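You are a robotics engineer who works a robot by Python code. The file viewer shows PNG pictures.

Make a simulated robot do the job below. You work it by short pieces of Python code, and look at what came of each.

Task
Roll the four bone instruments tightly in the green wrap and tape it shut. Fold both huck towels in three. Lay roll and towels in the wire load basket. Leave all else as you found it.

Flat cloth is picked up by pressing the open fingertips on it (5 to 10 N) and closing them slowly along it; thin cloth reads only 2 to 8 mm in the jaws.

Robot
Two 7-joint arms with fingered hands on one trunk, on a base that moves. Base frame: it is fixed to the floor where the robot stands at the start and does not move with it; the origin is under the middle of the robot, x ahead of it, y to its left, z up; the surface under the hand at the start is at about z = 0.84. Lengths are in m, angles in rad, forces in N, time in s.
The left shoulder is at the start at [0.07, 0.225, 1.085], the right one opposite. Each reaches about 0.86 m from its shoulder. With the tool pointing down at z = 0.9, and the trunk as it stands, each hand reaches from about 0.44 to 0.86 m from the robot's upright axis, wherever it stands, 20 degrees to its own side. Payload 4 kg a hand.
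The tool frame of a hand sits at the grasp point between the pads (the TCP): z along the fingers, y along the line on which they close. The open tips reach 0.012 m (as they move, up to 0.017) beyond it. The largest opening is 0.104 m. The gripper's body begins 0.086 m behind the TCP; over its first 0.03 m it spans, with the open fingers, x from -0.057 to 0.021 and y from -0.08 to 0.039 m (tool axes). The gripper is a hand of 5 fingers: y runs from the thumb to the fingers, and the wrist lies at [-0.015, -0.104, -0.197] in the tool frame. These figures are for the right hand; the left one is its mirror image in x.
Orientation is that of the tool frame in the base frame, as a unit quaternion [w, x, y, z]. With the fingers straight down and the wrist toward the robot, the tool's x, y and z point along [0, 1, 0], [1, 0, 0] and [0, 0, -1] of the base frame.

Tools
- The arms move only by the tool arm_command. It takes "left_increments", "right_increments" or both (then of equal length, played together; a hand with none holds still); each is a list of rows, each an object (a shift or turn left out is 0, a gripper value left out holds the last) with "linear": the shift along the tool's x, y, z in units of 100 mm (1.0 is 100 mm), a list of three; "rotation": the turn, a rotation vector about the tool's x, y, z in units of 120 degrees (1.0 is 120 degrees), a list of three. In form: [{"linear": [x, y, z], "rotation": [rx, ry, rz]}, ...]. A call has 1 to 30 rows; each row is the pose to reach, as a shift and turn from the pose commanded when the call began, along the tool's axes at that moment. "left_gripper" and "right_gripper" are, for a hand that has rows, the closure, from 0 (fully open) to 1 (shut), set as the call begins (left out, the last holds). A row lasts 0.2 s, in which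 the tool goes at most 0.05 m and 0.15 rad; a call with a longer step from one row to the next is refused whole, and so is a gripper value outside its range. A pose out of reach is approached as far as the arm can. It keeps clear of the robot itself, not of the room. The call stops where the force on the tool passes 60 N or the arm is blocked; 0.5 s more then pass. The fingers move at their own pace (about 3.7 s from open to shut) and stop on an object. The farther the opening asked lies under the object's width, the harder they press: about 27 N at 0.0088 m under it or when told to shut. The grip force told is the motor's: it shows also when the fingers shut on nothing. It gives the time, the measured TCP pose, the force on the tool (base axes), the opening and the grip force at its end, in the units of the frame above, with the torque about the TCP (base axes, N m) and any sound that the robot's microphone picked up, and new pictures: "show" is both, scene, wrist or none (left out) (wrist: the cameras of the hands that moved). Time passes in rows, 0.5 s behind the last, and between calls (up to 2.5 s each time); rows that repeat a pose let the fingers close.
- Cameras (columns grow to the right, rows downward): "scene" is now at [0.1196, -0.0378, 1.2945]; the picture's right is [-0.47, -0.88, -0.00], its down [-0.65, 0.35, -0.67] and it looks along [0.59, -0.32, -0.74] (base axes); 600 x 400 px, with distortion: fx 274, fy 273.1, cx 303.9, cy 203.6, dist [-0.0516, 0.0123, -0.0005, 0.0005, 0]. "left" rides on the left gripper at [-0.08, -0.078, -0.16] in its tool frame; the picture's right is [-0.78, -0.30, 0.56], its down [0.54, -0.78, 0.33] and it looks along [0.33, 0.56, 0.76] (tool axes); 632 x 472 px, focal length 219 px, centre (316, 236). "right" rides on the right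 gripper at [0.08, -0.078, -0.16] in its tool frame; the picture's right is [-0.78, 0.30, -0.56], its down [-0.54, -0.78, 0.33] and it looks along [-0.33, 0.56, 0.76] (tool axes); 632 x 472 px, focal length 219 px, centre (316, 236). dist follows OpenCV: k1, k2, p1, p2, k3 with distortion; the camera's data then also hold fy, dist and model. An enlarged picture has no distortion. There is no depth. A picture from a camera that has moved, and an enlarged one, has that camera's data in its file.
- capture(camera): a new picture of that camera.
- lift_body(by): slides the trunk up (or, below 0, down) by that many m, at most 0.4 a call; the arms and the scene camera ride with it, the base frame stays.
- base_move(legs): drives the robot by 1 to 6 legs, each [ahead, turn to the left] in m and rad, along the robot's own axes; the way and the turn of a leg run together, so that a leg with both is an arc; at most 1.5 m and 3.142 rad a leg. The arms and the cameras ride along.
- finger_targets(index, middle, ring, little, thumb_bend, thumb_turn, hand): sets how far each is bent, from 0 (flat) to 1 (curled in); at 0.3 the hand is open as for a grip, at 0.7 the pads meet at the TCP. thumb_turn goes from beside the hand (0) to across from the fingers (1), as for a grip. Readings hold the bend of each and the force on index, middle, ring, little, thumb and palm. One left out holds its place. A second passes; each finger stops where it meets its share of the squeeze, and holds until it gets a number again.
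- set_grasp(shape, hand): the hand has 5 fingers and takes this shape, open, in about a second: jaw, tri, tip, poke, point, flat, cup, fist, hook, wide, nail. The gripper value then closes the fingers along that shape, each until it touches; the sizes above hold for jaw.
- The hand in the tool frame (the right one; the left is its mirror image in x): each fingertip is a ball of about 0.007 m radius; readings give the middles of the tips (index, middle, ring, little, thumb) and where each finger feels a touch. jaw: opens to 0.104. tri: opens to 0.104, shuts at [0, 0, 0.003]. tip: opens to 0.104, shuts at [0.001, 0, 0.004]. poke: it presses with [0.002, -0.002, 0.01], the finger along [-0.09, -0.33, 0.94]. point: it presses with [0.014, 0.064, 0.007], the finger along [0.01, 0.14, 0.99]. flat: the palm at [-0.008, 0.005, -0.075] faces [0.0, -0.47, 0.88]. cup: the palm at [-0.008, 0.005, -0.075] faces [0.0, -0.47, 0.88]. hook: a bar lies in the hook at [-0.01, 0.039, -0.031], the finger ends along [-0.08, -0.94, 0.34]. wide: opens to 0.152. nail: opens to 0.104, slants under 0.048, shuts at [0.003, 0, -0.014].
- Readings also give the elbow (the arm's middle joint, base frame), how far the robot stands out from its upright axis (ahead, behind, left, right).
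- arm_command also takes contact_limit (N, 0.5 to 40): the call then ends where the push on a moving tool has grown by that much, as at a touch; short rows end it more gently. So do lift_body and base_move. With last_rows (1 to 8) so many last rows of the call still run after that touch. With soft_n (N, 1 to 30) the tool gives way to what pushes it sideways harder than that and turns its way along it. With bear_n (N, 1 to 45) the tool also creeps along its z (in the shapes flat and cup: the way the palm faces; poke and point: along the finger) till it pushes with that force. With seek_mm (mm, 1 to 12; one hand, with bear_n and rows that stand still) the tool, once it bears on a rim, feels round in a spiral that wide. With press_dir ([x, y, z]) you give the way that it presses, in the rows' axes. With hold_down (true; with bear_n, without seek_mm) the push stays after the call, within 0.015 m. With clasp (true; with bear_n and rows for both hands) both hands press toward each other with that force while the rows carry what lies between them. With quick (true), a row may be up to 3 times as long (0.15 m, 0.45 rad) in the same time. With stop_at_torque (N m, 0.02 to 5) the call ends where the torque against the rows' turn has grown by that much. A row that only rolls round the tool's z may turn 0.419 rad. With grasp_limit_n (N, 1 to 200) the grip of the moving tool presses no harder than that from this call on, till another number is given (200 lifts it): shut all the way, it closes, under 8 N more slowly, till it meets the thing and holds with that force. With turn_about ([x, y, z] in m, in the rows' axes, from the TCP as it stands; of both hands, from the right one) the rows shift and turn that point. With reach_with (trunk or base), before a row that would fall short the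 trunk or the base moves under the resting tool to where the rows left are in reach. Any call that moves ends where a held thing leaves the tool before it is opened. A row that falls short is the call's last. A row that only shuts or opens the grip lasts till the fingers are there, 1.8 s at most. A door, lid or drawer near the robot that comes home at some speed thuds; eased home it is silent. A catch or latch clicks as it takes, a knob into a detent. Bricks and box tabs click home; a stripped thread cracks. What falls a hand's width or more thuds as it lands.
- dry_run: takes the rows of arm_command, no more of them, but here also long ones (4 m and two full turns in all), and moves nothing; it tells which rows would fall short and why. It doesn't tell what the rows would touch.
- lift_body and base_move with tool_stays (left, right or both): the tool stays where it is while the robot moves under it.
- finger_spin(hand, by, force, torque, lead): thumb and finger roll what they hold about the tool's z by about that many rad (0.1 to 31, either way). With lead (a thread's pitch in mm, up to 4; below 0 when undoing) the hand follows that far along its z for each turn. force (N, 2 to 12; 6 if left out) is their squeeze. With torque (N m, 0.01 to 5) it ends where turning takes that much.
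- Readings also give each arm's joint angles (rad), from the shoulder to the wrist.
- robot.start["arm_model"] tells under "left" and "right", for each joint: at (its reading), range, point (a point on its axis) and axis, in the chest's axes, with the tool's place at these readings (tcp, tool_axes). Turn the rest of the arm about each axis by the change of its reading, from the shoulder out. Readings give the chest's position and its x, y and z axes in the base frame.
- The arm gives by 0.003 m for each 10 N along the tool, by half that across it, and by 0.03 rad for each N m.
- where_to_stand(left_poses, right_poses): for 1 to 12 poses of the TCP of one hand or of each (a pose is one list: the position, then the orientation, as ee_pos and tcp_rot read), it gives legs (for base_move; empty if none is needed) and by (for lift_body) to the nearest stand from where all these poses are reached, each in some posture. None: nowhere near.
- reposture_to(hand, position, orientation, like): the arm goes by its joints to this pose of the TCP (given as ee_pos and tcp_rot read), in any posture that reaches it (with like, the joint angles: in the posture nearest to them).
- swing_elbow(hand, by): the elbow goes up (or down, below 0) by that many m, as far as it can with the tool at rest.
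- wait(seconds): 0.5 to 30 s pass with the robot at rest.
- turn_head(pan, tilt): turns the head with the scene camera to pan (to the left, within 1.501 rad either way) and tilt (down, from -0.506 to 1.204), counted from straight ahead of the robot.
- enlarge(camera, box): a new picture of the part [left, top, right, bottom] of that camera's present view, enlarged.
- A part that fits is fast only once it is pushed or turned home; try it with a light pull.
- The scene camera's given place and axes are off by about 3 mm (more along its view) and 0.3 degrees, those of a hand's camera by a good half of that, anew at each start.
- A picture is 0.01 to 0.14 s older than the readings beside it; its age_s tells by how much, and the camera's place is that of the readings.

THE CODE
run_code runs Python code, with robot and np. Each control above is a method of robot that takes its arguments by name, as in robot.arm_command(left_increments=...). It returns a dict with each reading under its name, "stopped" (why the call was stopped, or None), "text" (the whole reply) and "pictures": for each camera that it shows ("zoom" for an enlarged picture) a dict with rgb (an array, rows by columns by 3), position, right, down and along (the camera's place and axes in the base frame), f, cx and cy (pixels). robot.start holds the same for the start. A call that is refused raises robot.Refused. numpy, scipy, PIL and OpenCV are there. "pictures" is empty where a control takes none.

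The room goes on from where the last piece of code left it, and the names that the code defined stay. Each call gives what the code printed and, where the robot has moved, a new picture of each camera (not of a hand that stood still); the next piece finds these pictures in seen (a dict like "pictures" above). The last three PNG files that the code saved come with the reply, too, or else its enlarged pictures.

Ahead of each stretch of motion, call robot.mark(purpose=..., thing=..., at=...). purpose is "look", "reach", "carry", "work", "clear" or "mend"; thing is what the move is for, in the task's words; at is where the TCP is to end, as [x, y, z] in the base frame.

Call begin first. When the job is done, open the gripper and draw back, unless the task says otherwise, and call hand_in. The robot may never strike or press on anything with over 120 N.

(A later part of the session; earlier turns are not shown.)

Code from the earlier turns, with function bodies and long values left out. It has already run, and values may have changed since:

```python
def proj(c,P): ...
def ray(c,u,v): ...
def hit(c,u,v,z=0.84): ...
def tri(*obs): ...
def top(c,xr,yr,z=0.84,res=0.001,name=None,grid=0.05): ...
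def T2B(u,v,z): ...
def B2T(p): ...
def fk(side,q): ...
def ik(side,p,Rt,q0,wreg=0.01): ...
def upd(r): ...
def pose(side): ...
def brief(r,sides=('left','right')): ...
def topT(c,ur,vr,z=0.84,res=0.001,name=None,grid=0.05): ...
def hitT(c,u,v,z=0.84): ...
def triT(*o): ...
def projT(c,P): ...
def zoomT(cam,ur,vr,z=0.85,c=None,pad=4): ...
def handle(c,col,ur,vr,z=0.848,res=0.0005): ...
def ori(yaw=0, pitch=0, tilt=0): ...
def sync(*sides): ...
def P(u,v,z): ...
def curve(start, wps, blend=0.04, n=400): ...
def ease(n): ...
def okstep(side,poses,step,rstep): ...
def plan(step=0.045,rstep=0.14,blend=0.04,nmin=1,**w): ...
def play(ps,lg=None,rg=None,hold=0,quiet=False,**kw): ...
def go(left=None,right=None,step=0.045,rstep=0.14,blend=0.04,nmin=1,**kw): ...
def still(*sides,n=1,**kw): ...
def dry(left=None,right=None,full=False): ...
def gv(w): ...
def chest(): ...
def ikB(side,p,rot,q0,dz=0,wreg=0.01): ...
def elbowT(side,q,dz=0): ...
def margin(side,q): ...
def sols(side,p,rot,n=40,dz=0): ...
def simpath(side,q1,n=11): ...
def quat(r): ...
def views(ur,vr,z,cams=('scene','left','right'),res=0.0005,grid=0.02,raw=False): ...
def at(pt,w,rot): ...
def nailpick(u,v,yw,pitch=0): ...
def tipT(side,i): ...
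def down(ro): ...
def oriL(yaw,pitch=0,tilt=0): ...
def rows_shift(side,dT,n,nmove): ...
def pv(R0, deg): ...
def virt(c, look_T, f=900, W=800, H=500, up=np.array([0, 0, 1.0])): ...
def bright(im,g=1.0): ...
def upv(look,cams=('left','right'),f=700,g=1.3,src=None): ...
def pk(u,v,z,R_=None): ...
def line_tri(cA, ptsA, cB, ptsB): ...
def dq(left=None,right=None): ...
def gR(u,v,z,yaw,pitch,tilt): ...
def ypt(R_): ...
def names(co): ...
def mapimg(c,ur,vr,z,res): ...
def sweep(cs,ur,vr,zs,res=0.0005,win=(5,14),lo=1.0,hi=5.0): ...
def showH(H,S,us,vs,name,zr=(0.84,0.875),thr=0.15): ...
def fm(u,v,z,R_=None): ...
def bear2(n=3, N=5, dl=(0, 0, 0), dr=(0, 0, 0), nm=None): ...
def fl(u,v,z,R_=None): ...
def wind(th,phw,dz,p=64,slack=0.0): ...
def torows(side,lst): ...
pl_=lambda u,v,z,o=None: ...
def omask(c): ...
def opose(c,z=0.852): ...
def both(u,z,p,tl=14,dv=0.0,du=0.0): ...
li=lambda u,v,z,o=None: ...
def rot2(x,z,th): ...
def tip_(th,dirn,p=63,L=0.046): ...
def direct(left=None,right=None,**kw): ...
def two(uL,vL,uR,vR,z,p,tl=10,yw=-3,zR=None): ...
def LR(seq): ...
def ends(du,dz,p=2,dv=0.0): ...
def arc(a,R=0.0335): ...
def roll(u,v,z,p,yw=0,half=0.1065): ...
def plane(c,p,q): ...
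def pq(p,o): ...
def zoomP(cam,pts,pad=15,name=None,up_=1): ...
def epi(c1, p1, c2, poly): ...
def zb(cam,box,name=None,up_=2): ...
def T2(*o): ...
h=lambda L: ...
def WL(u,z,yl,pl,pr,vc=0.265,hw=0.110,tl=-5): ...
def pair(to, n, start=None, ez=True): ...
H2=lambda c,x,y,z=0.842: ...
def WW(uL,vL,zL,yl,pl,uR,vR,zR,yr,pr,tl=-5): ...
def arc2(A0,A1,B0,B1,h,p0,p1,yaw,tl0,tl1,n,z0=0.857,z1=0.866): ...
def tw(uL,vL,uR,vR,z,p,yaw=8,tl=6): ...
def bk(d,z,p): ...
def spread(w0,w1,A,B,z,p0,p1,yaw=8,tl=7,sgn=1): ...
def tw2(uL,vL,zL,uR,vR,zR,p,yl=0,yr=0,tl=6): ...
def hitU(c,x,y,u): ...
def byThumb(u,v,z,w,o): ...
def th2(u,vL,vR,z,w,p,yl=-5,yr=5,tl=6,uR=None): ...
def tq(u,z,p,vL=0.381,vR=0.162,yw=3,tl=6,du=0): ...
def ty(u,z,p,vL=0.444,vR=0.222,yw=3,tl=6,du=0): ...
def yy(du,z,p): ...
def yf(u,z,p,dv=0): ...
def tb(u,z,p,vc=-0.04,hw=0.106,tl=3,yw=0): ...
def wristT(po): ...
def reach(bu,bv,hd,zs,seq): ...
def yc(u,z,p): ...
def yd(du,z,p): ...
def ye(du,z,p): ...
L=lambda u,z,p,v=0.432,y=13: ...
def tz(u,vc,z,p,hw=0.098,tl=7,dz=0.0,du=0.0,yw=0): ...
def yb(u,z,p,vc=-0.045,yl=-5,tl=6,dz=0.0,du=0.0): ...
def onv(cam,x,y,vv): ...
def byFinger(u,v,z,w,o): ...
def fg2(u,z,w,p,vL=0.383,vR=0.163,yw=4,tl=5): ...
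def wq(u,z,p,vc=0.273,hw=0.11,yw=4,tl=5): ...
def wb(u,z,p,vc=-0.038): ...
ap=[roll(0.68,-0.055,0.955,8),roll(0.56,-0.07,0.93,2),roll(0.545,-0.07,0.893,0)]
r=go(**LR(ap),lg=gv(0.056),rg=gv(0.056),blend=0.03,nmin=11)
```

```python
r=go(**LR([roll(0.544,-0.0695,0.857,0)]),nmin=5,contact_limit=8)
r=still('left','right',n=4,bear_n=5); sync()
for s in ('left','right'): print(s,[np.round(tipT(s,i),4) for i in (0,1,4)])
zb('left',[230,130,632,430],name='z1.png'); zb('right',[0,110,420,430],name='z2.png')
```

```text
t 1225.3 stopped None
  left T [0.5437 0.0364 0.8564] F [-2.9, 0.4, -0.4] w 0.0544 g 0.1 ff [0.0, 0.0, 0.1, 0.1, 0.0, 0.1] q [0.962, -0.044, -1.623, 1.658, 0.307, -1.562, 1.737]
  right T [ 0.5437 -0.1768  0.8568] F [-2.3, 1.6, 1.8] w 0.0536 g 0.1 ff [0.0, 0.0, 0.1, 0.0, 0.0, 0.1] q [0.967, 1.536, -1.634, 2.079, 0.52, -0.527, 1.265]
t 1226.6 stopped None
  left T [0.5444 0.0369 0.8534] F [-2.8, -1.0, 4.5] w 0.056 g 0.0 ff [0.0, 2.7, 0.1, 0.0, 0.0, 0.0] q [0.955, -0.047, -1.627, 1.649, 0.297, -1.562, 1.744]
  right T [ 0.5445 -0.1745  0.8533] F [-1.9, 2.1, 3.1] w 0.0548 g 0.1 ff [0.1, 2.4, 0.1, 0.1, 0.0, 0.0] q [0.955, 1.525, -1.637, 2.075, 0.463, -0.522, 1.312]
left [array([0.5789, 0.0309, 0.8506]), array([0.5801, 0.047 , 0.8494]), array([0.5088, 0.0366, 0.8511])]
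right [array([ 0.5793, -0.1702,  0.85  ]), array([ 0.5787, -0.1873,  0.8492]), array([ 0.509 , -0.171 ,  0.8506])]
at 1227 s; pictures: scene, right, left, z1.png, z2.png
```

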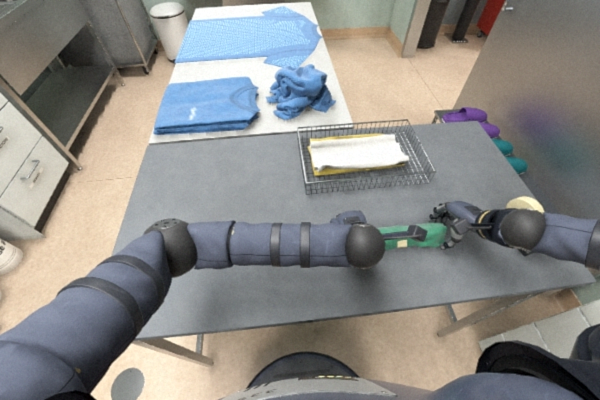

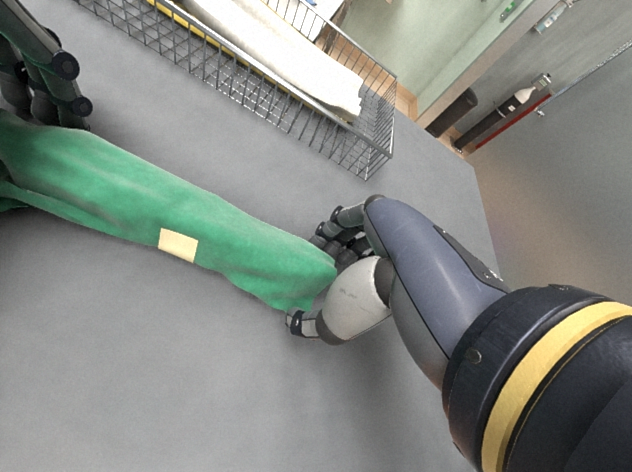

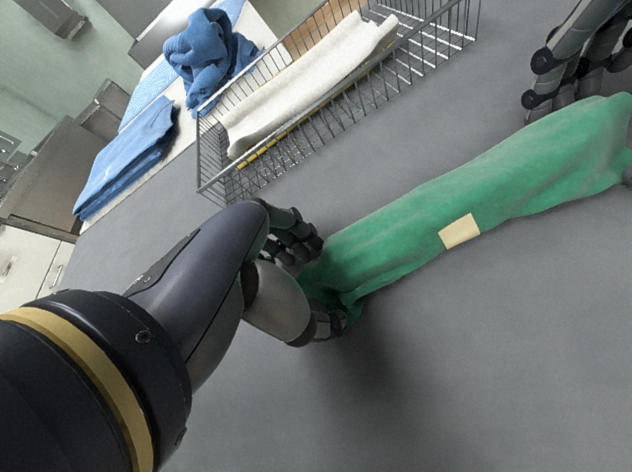

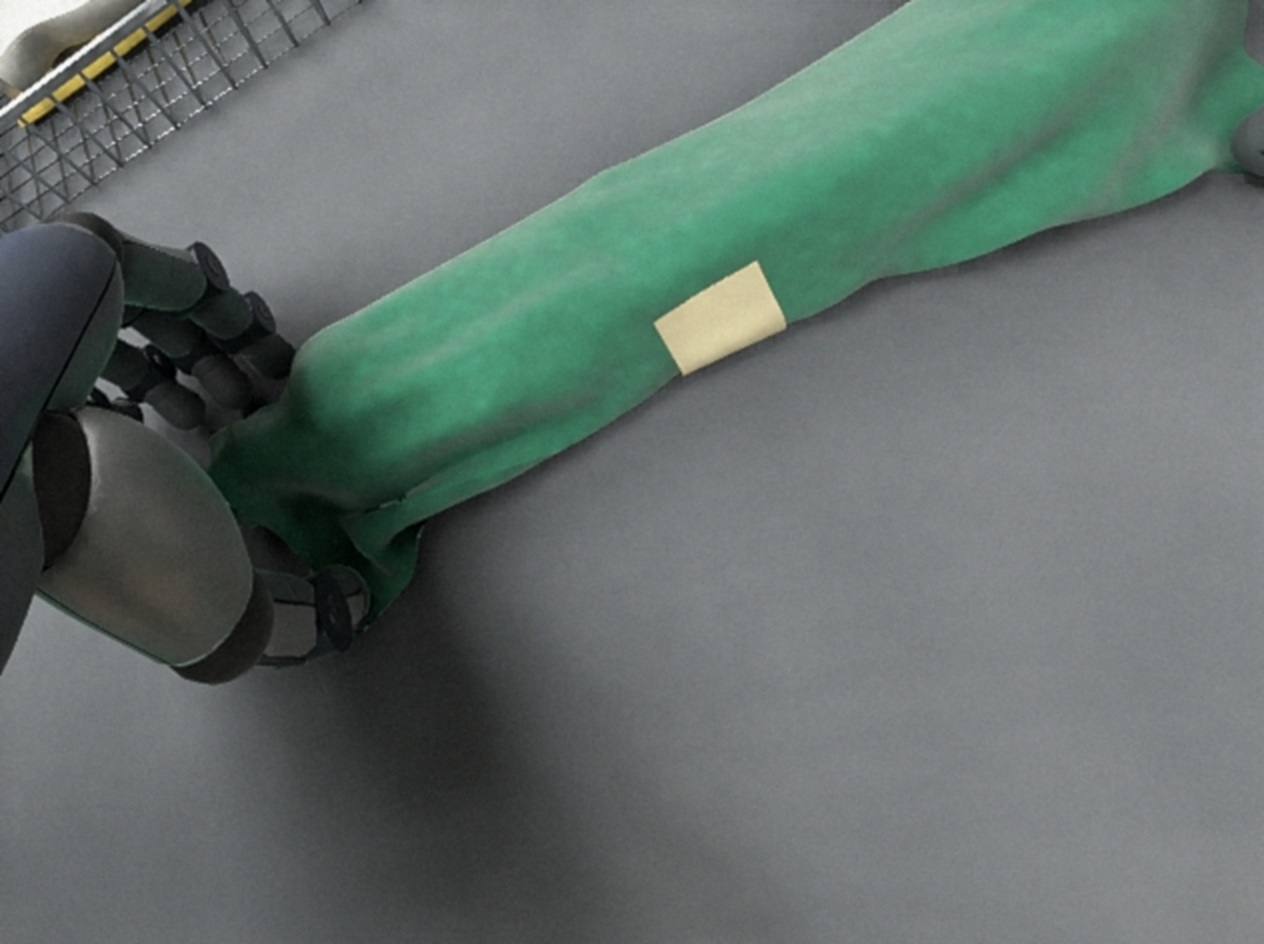

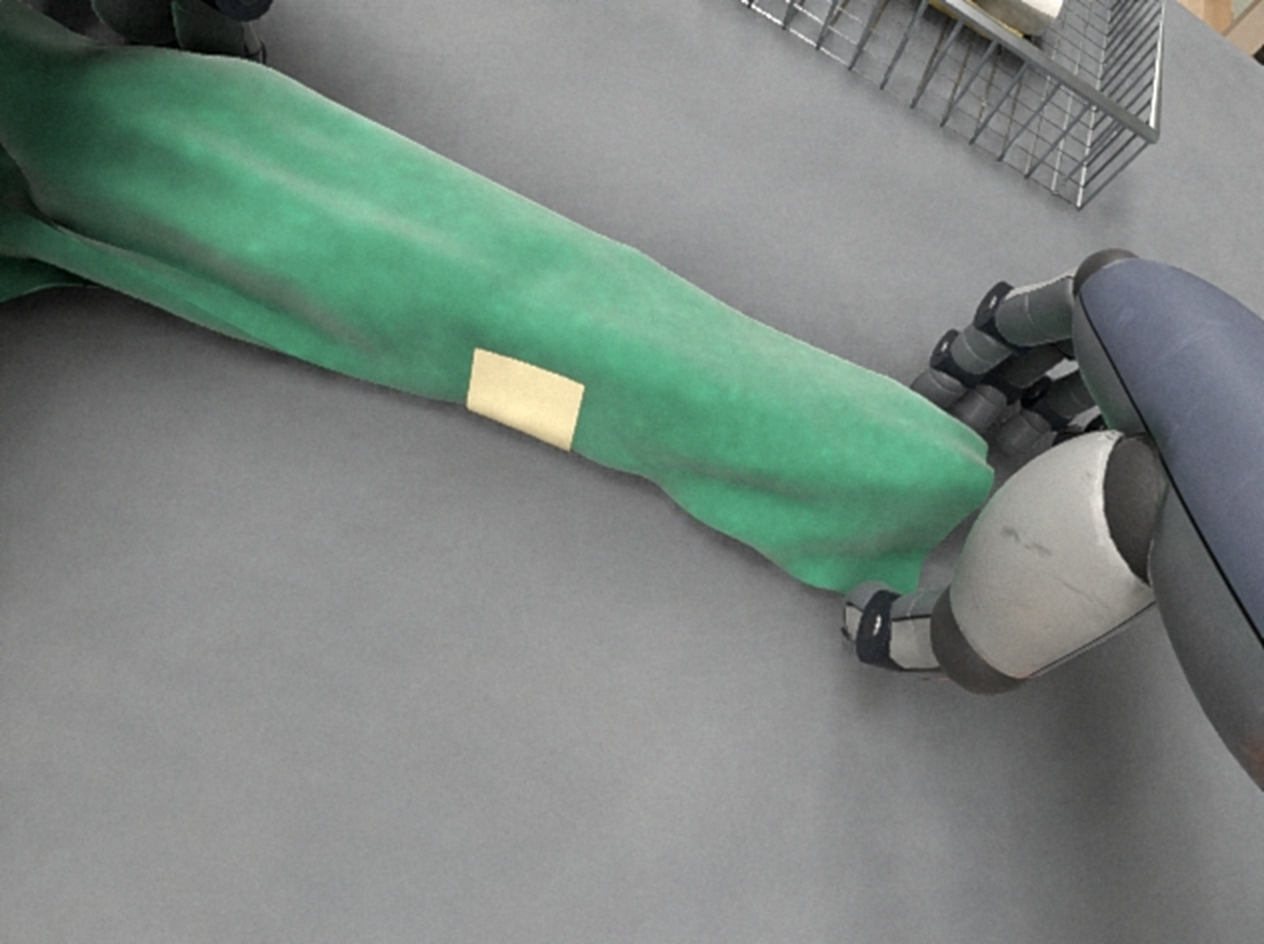

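```python
r=still('left','right',n=17,lg=1,rg=1,bear_n=4,grasp_limit_n=7); sync()
r=still('left','right',n=3,lg=1,rg=1,grasp_limit_n=20)
for s in ('left','right'): print(s,[np.round(tipT(s,i),4) for i in (0,1,4)],r[s+'_bend'])
zb('left',[230,60,632,400],name='z1.png'); zb('right',[0,80,420,400],name='z2.png')
```

```text
t 1233.1 stopped None
  left T [0.5436 0.0367 0.8537] F [-0.6, -0.1, 4.8] w 0.0 g 7.0 ff [0.1, 1.1, 0.1, 0.0, 0.1, 0.0] q [0.953, -0.047, -1.623, 1.649, 0.298, -1.562, 1.74]
  right T [ 0.5437 -0.1742  0.8529] F [-1.9, 0.6, 2.8] w 0.0 g 7.3 ff [0.1, 1.2, 0.0, 0.1, 0.1, 0.1] q [0.953, 1.525, -1.635, 2.077, 0.468, -0.525, 1.309]
t 1233.9 stopped None
  left T [0.5435 0.0364 0.8536] F [-1.3, -0.8, 4.2] w 0.0 g 20.1 ff [0.0, 0.7, 0.0, 0.0, 0.0, 0.0] q [0.953, -0.047, -1.623, 1.651, 0.298, -1.562, 1.74]
  right T [ 0.5435 -0.1742  0.8523] F [-3.0, 0.8, 2.5] w 0.0 g 20.2 ff [0.1, 0.0, 0.1, 0.1, 0.0, 0.1] q [0.951, 1.525, -1.635, 2.075, 0.466, -0.524, 1.312]
left [array([0.5501, 0.0279, 0.8502]), array([0.547 , 0.0477, 0.8484]), array([0.5366, 0.0367, 0.8493])] [0.66, 0.71, 0.72, 0.72, 0.7, 1.0]
right [array([ 0.5489, -0.168 ,  0.8487]), array([ 0.5415, -0.1845,  0.8492]), array([ 0.5374, -0.1748,  0.8494])] [0.67, 0.72, 0.72, 0.72, 0.7, 1.0]
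at 1234 s; pictures: scene, right, left, z1.png, z2.png
```

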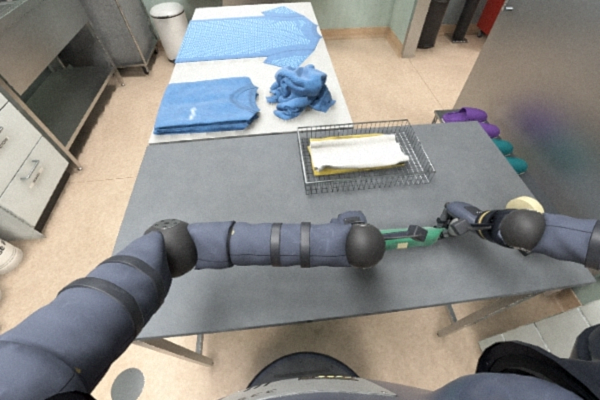

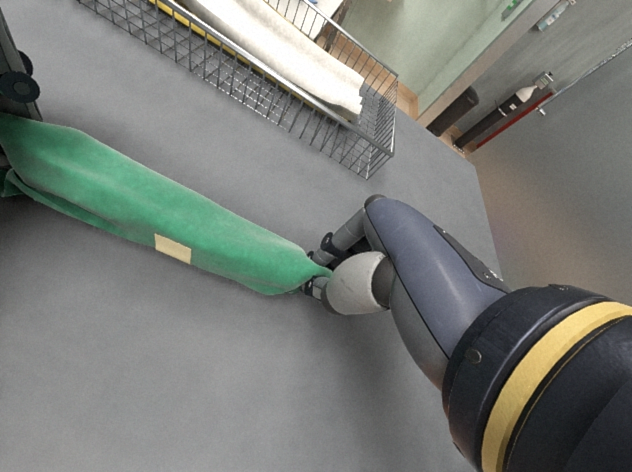

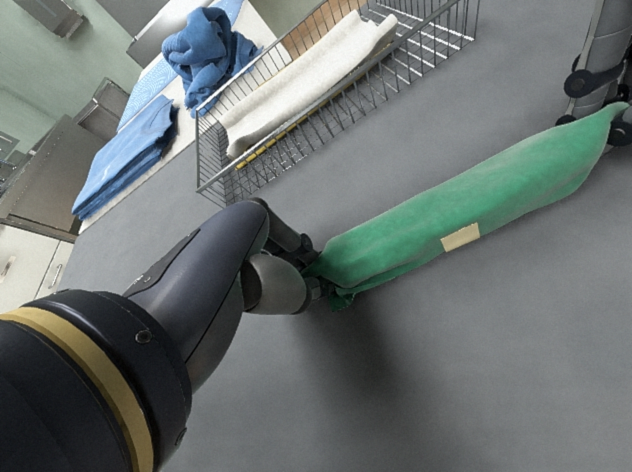

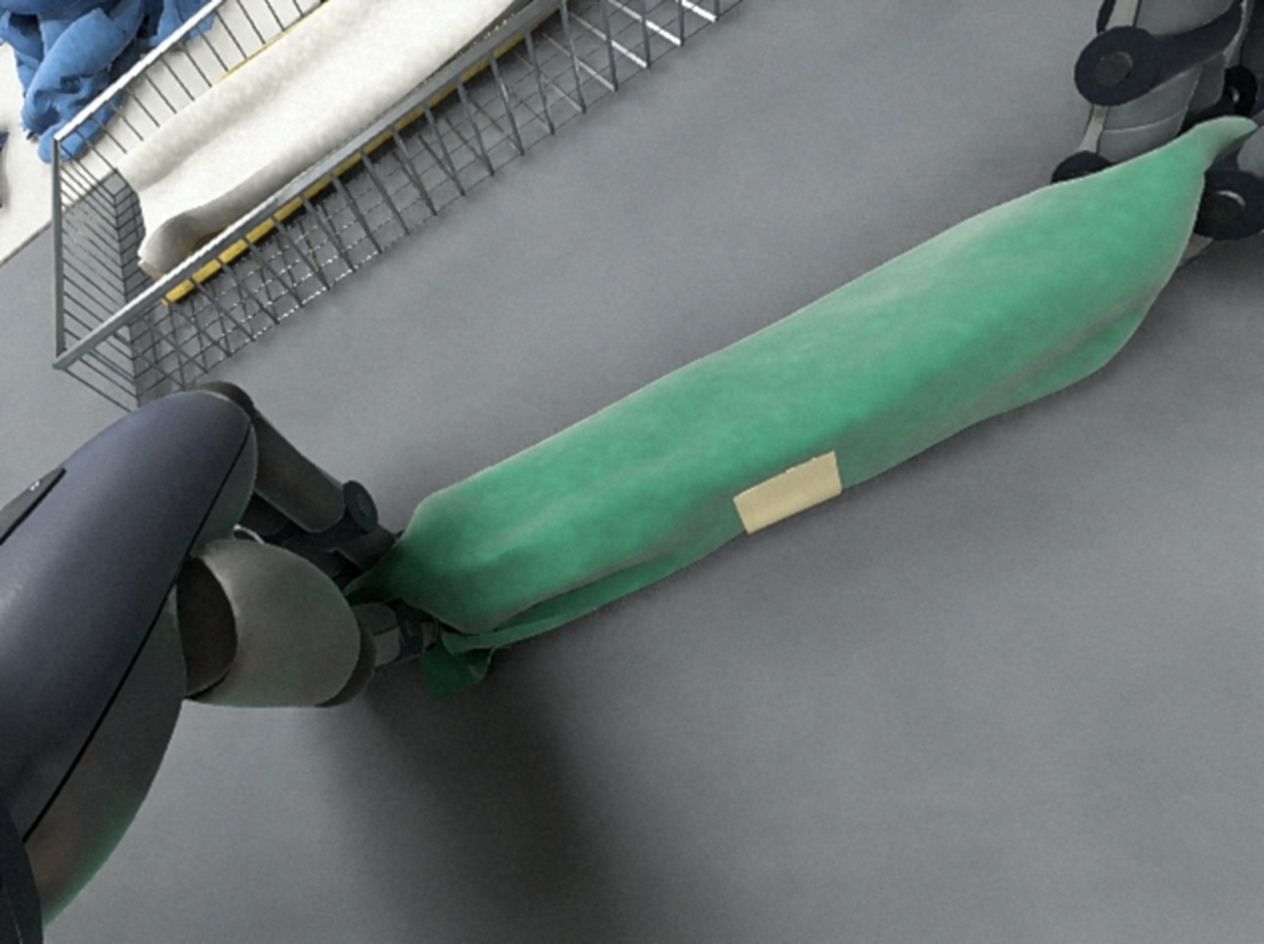

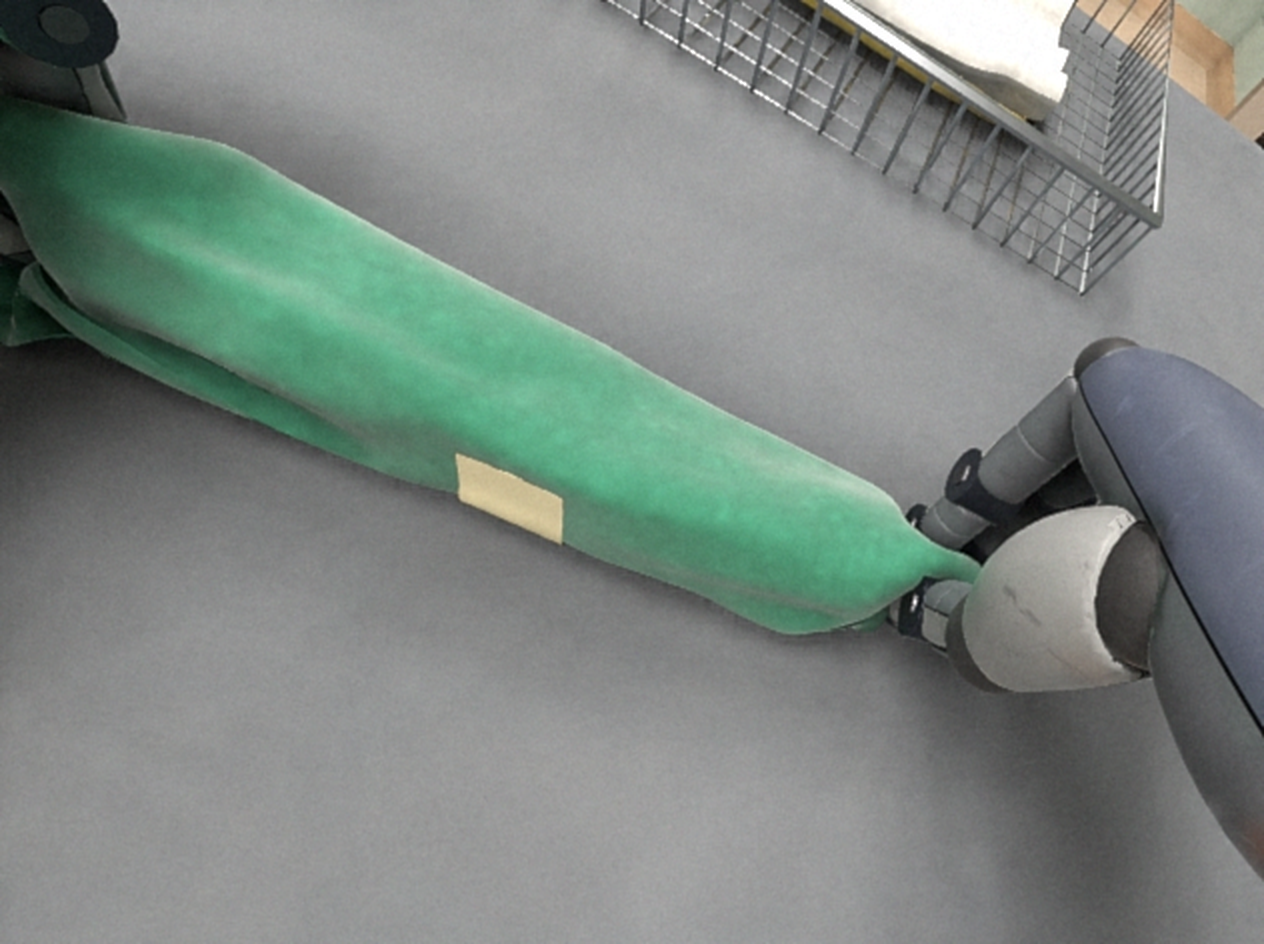

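```python
def rl(u,v,z,p): return roll(u,v,z,p,half=0.1055)
robot.mark(purpose='carry',thing='taped green roll into the wire load basket',at=list(rl(0.755,-0.04,0.865,-12)[0][0]))
r=go(**LR([rl(0.544,-0.069,0.87,0),rl(0.556,-0.068,0.905,0)]),nmin=8,blend=0.01)
zb('left',[230,60,632,400],name='z1.png'); zb('right',[0,80,420,400],name='z2.png')
```

```text
t 1236.2 stopped None
  left T [0.5565 0.0378 0.9043] F [-2.2, -3.0, -1.5] w 0.0 g 20.0 ff [0.0, 0.1, 0.0, 0.0, 0.1, 0.0] q [1.014, -0.04, -1.534, 1.717, 0.361, -1.634, 1.682]
  right T [ 0.5571 -0.1746  0.9037] F [-1.9, 1.8, -3.8] w 0.0 g 20.1 ff [0.0, 0.0, 0.1, 0.0, 0.0, 0.0] q [1.026, 1.58, -1.541, 2.133, 0.747, -0.606, 1.079]
at 1237 s; pictures: scene, right, left, z1.png, z2.png
```

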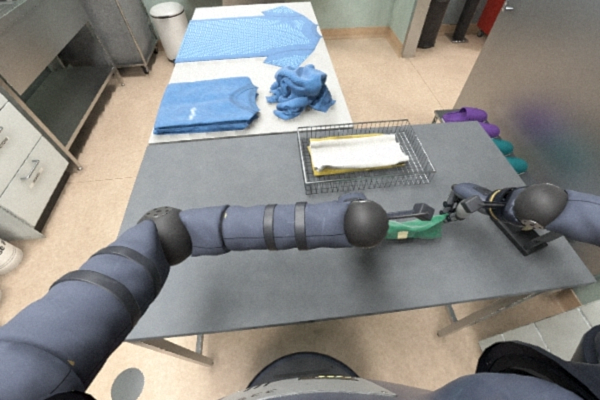

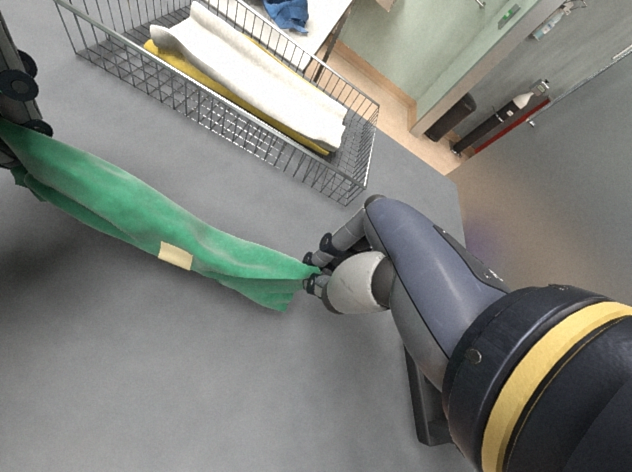

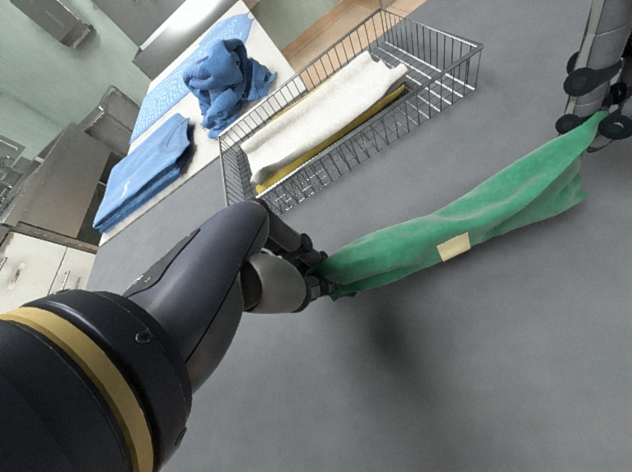

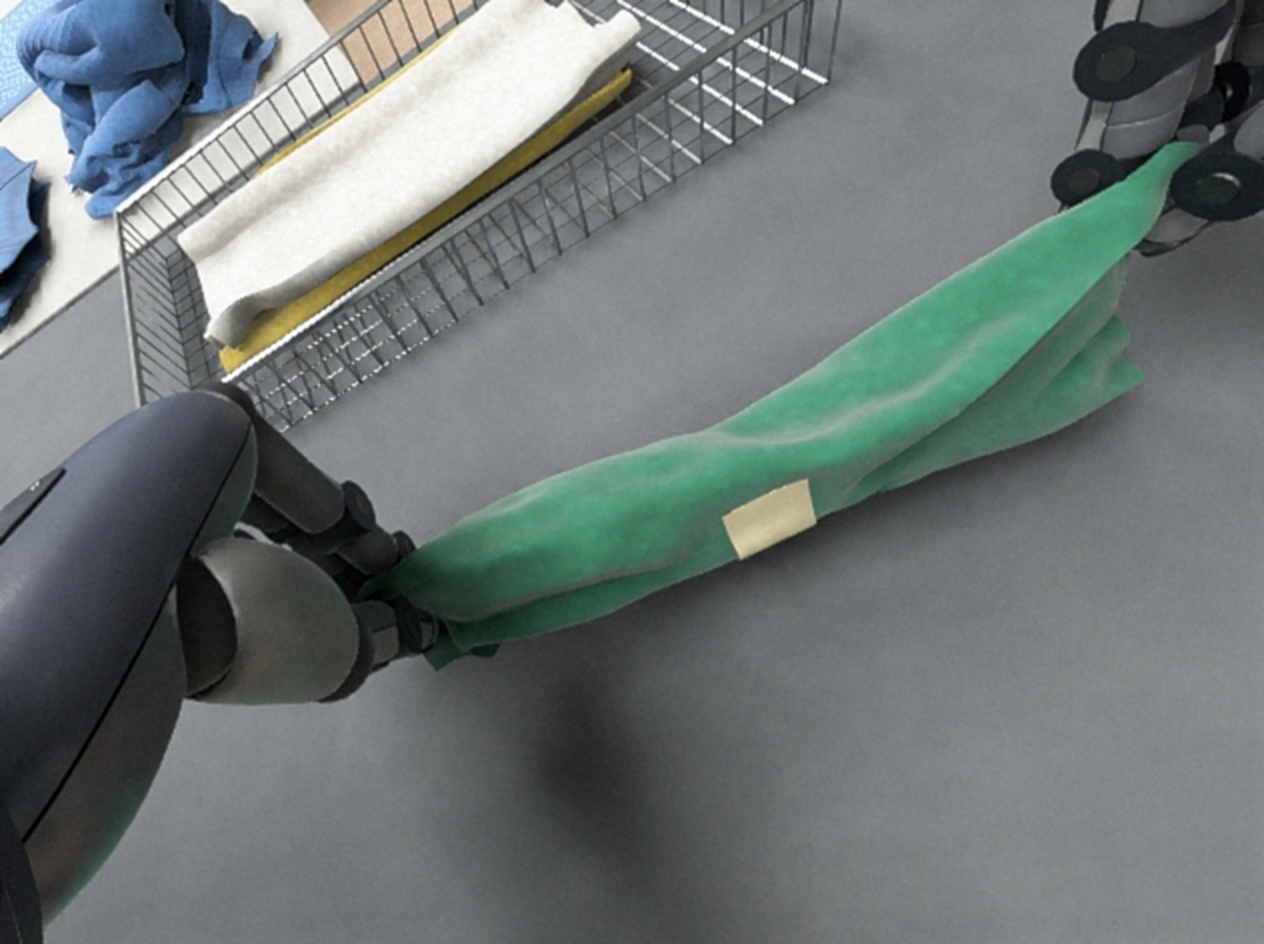

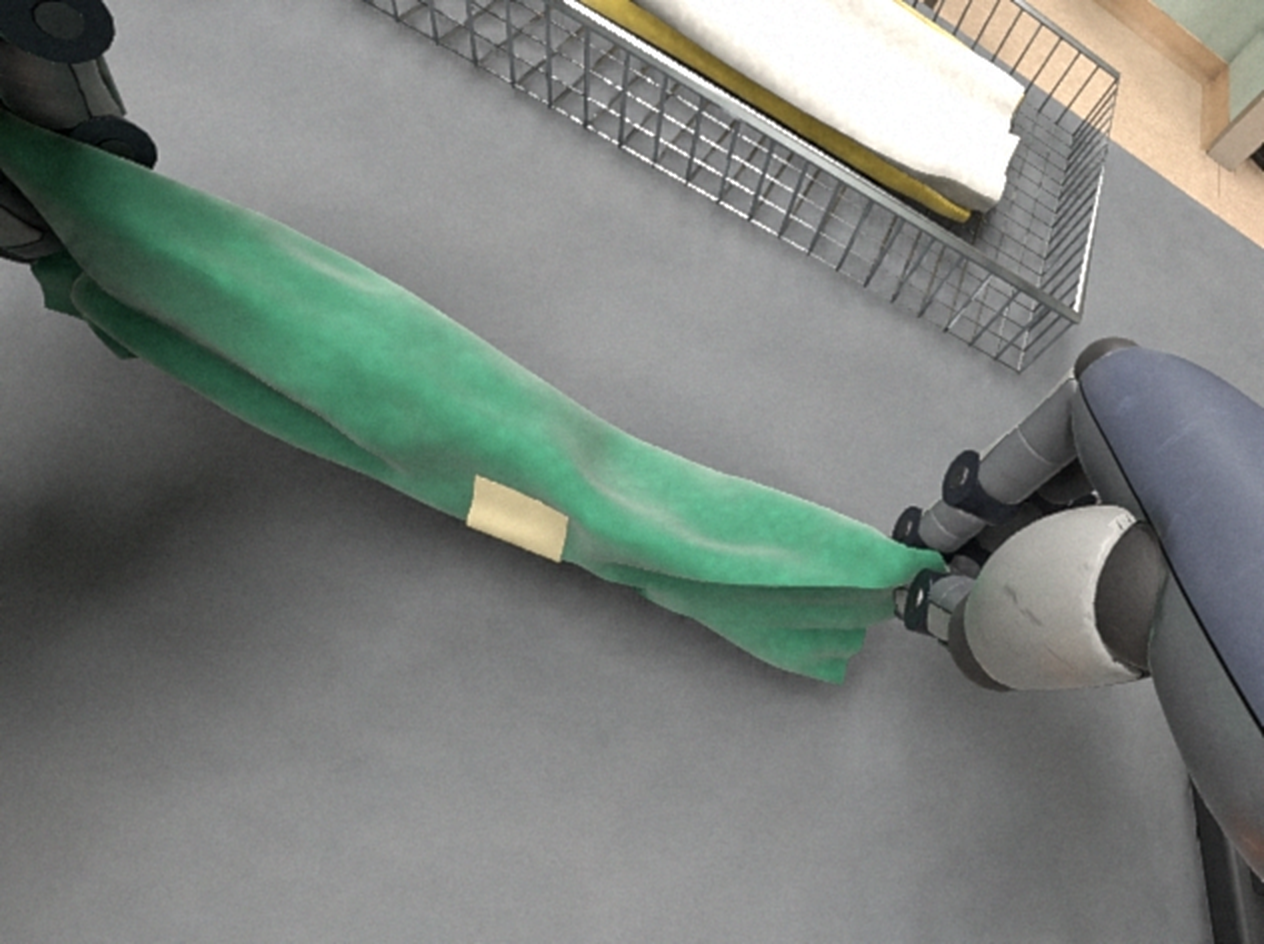

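```python
print('tape',T2(('left',723,516),('right',476,476)),T2(('left',808,480),('right',568,517)),T2(('left',742,559),('right',467,523)))
print('low right corner',T2(('left',1142,377),('right',843,682)))
print('tip',T2(('left',1195,146),('right',945,560)))
zb('left',[540,80,632,215],name='z1.png'); zb('right',[250,240,345,320],name='z2.png'); zb('scene',[405,185,470,245],name='z0.png')
```

```text
tape (array([ 0.5401, -0.0572,  0.89  ]), array([0.001, 0.001])) (array([ 0.5389, -0.0806,  0.8895]), array([0.0015, 0.0015])) (array([ 0.5321, -0.0575,  0.8736]), array([0.0016, 0.0016]))
low right corner (array([ 0.5331, -0.1755,  0.856 ]), array([0.0013, 0.0013]))
tip (array([ 0.5557, -0.1728,  0.923 ]), array([0.0023, 0.0023]))
at 1238 s; pictures: z1.png, z2.png, z0.png
```

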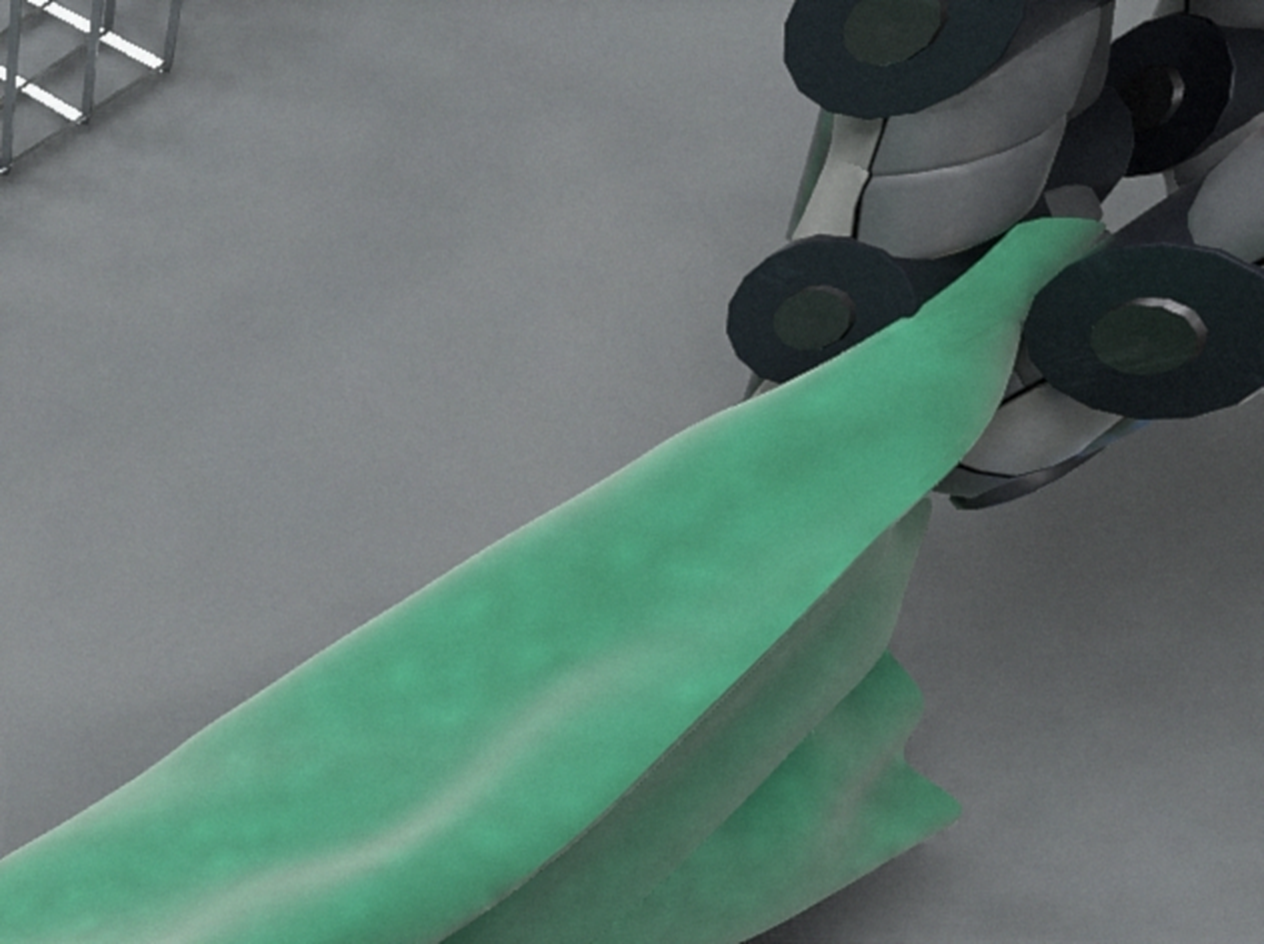

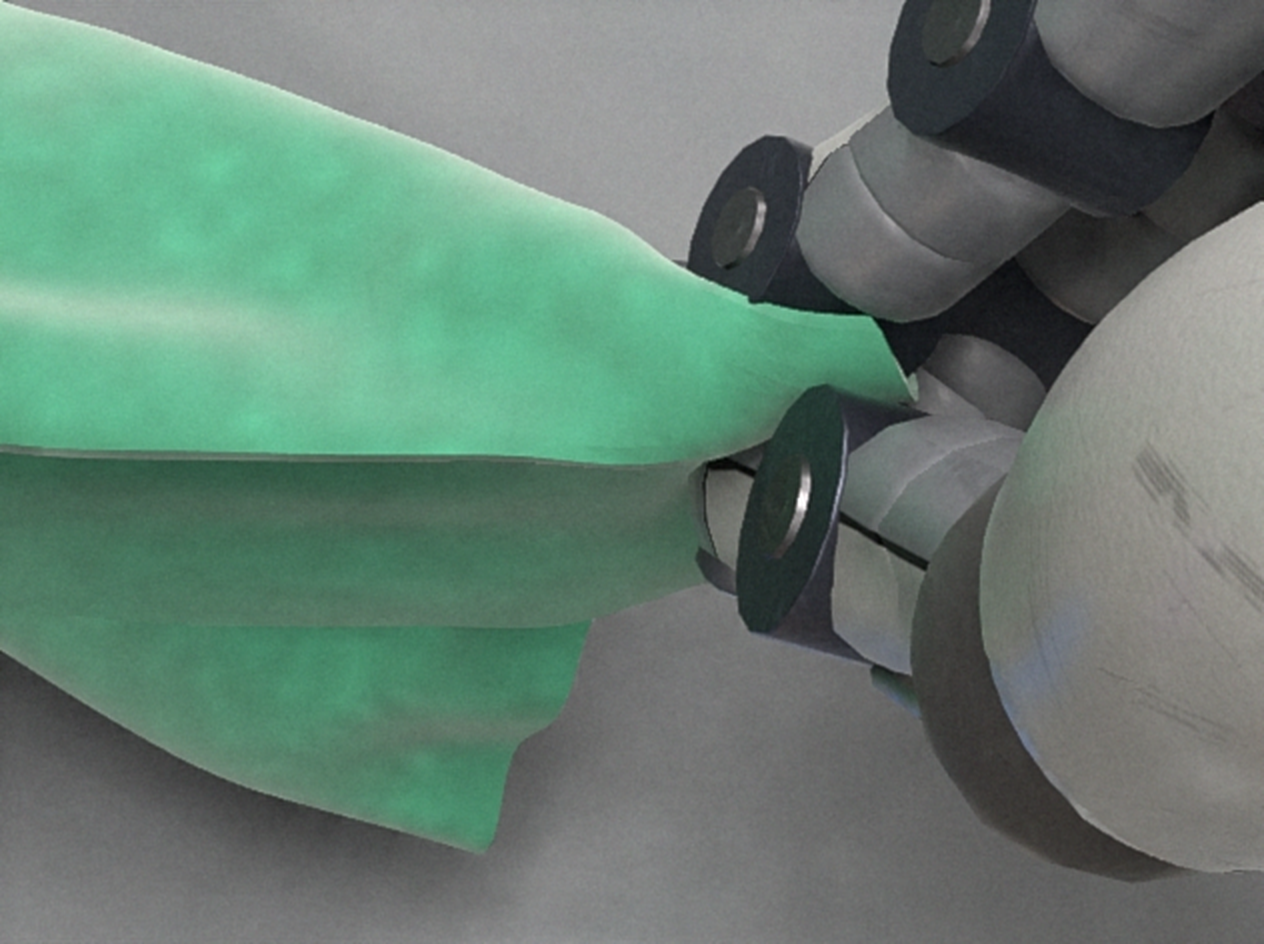

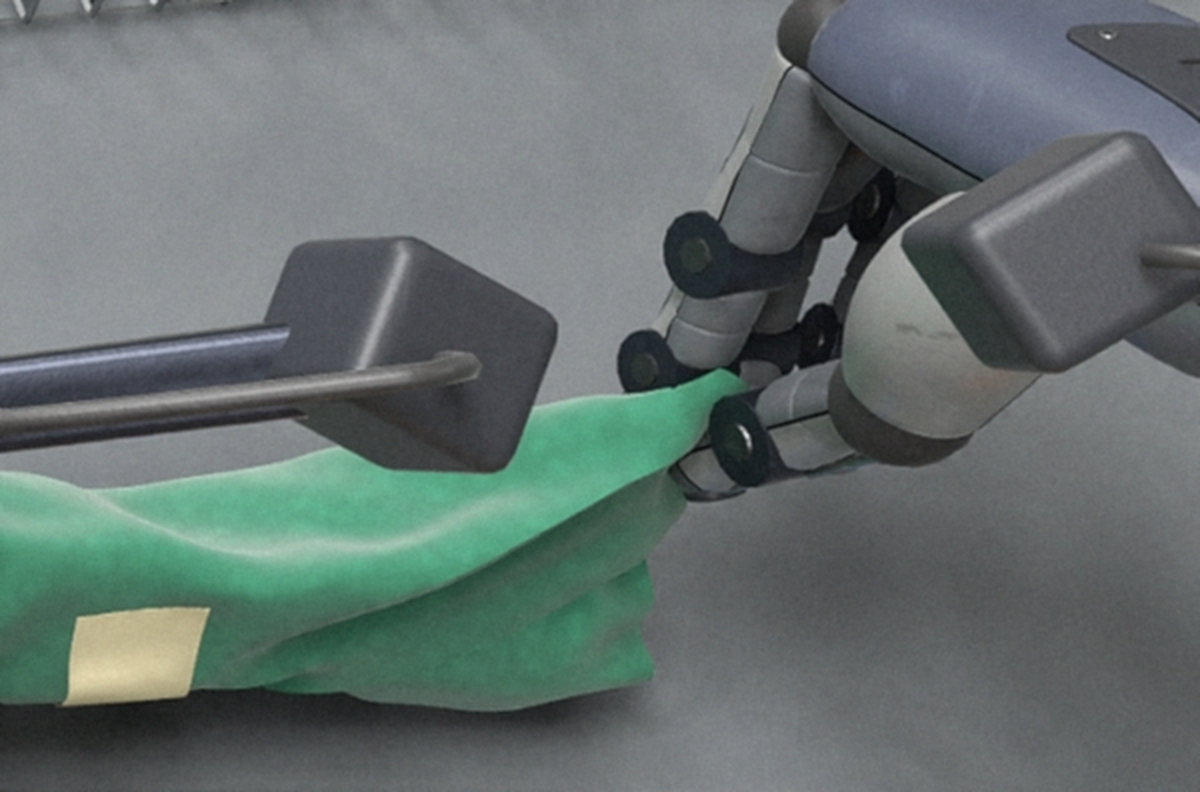

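```python
robot.mark(purpose='mend',thing='taped green roll, deeper grip on the right end',at=list(P(0.545,-0.16,0.853)))
r=go(**LR([rl(0.546,-0.069,0.872,0),rl(0.544,-0.069,0.856,0)]),nmin=7,blend=0.01)
Rr=lambda u,v,z,p=0:(P(u,v,z),ori(-4,p,-8))
r=go(right=[Rr(0.544,-0.1745,0.858),Rr(0.544,-0.1745,0.862)],rg=gv(0.058),nmin=10)
zb('left',[430,50,632,240],name='z1.png'); zb('right',[150,180,380,350],name='z2.png')
```

```text
t 1239.5 stopped None
  left T [0.5438 0.037  0.8562] F [-2.8, -0.1, 3.3] w 0.0 g 20.3 ff [0.0, 0.1, 0.0, 0.1, 0.0, 0.1] q [0.946, -0.047, -1.609, 1.655, 0.293, -1.574, 1.726]
  right T [ 0.5424 -0.1733  0.8571] F [-2.1, 1.1, 3.0] w 0.0 g 19.6 ff [0.0, 0.0, 0.1, 0.0, 0.0, 0.0] q [0.935, 1.536, -1.602, 2.084, 0.52, -0.524, 1.271]
t 1241.7 stopped None
  right T [ 0.5444 -0.1753  0.8606] F [-0.9, -0.2, -0.2] w 0.0576 g 0.0 ff [0.0, 0.0, 0.0, 0.0, 0.0, 0.1] q [0.937, 1.541, -1.595, 2.089, 0.517, -0.532, 1.269]
at 1242 s; pictures: scene, right, left, z1.png, z2.png
```

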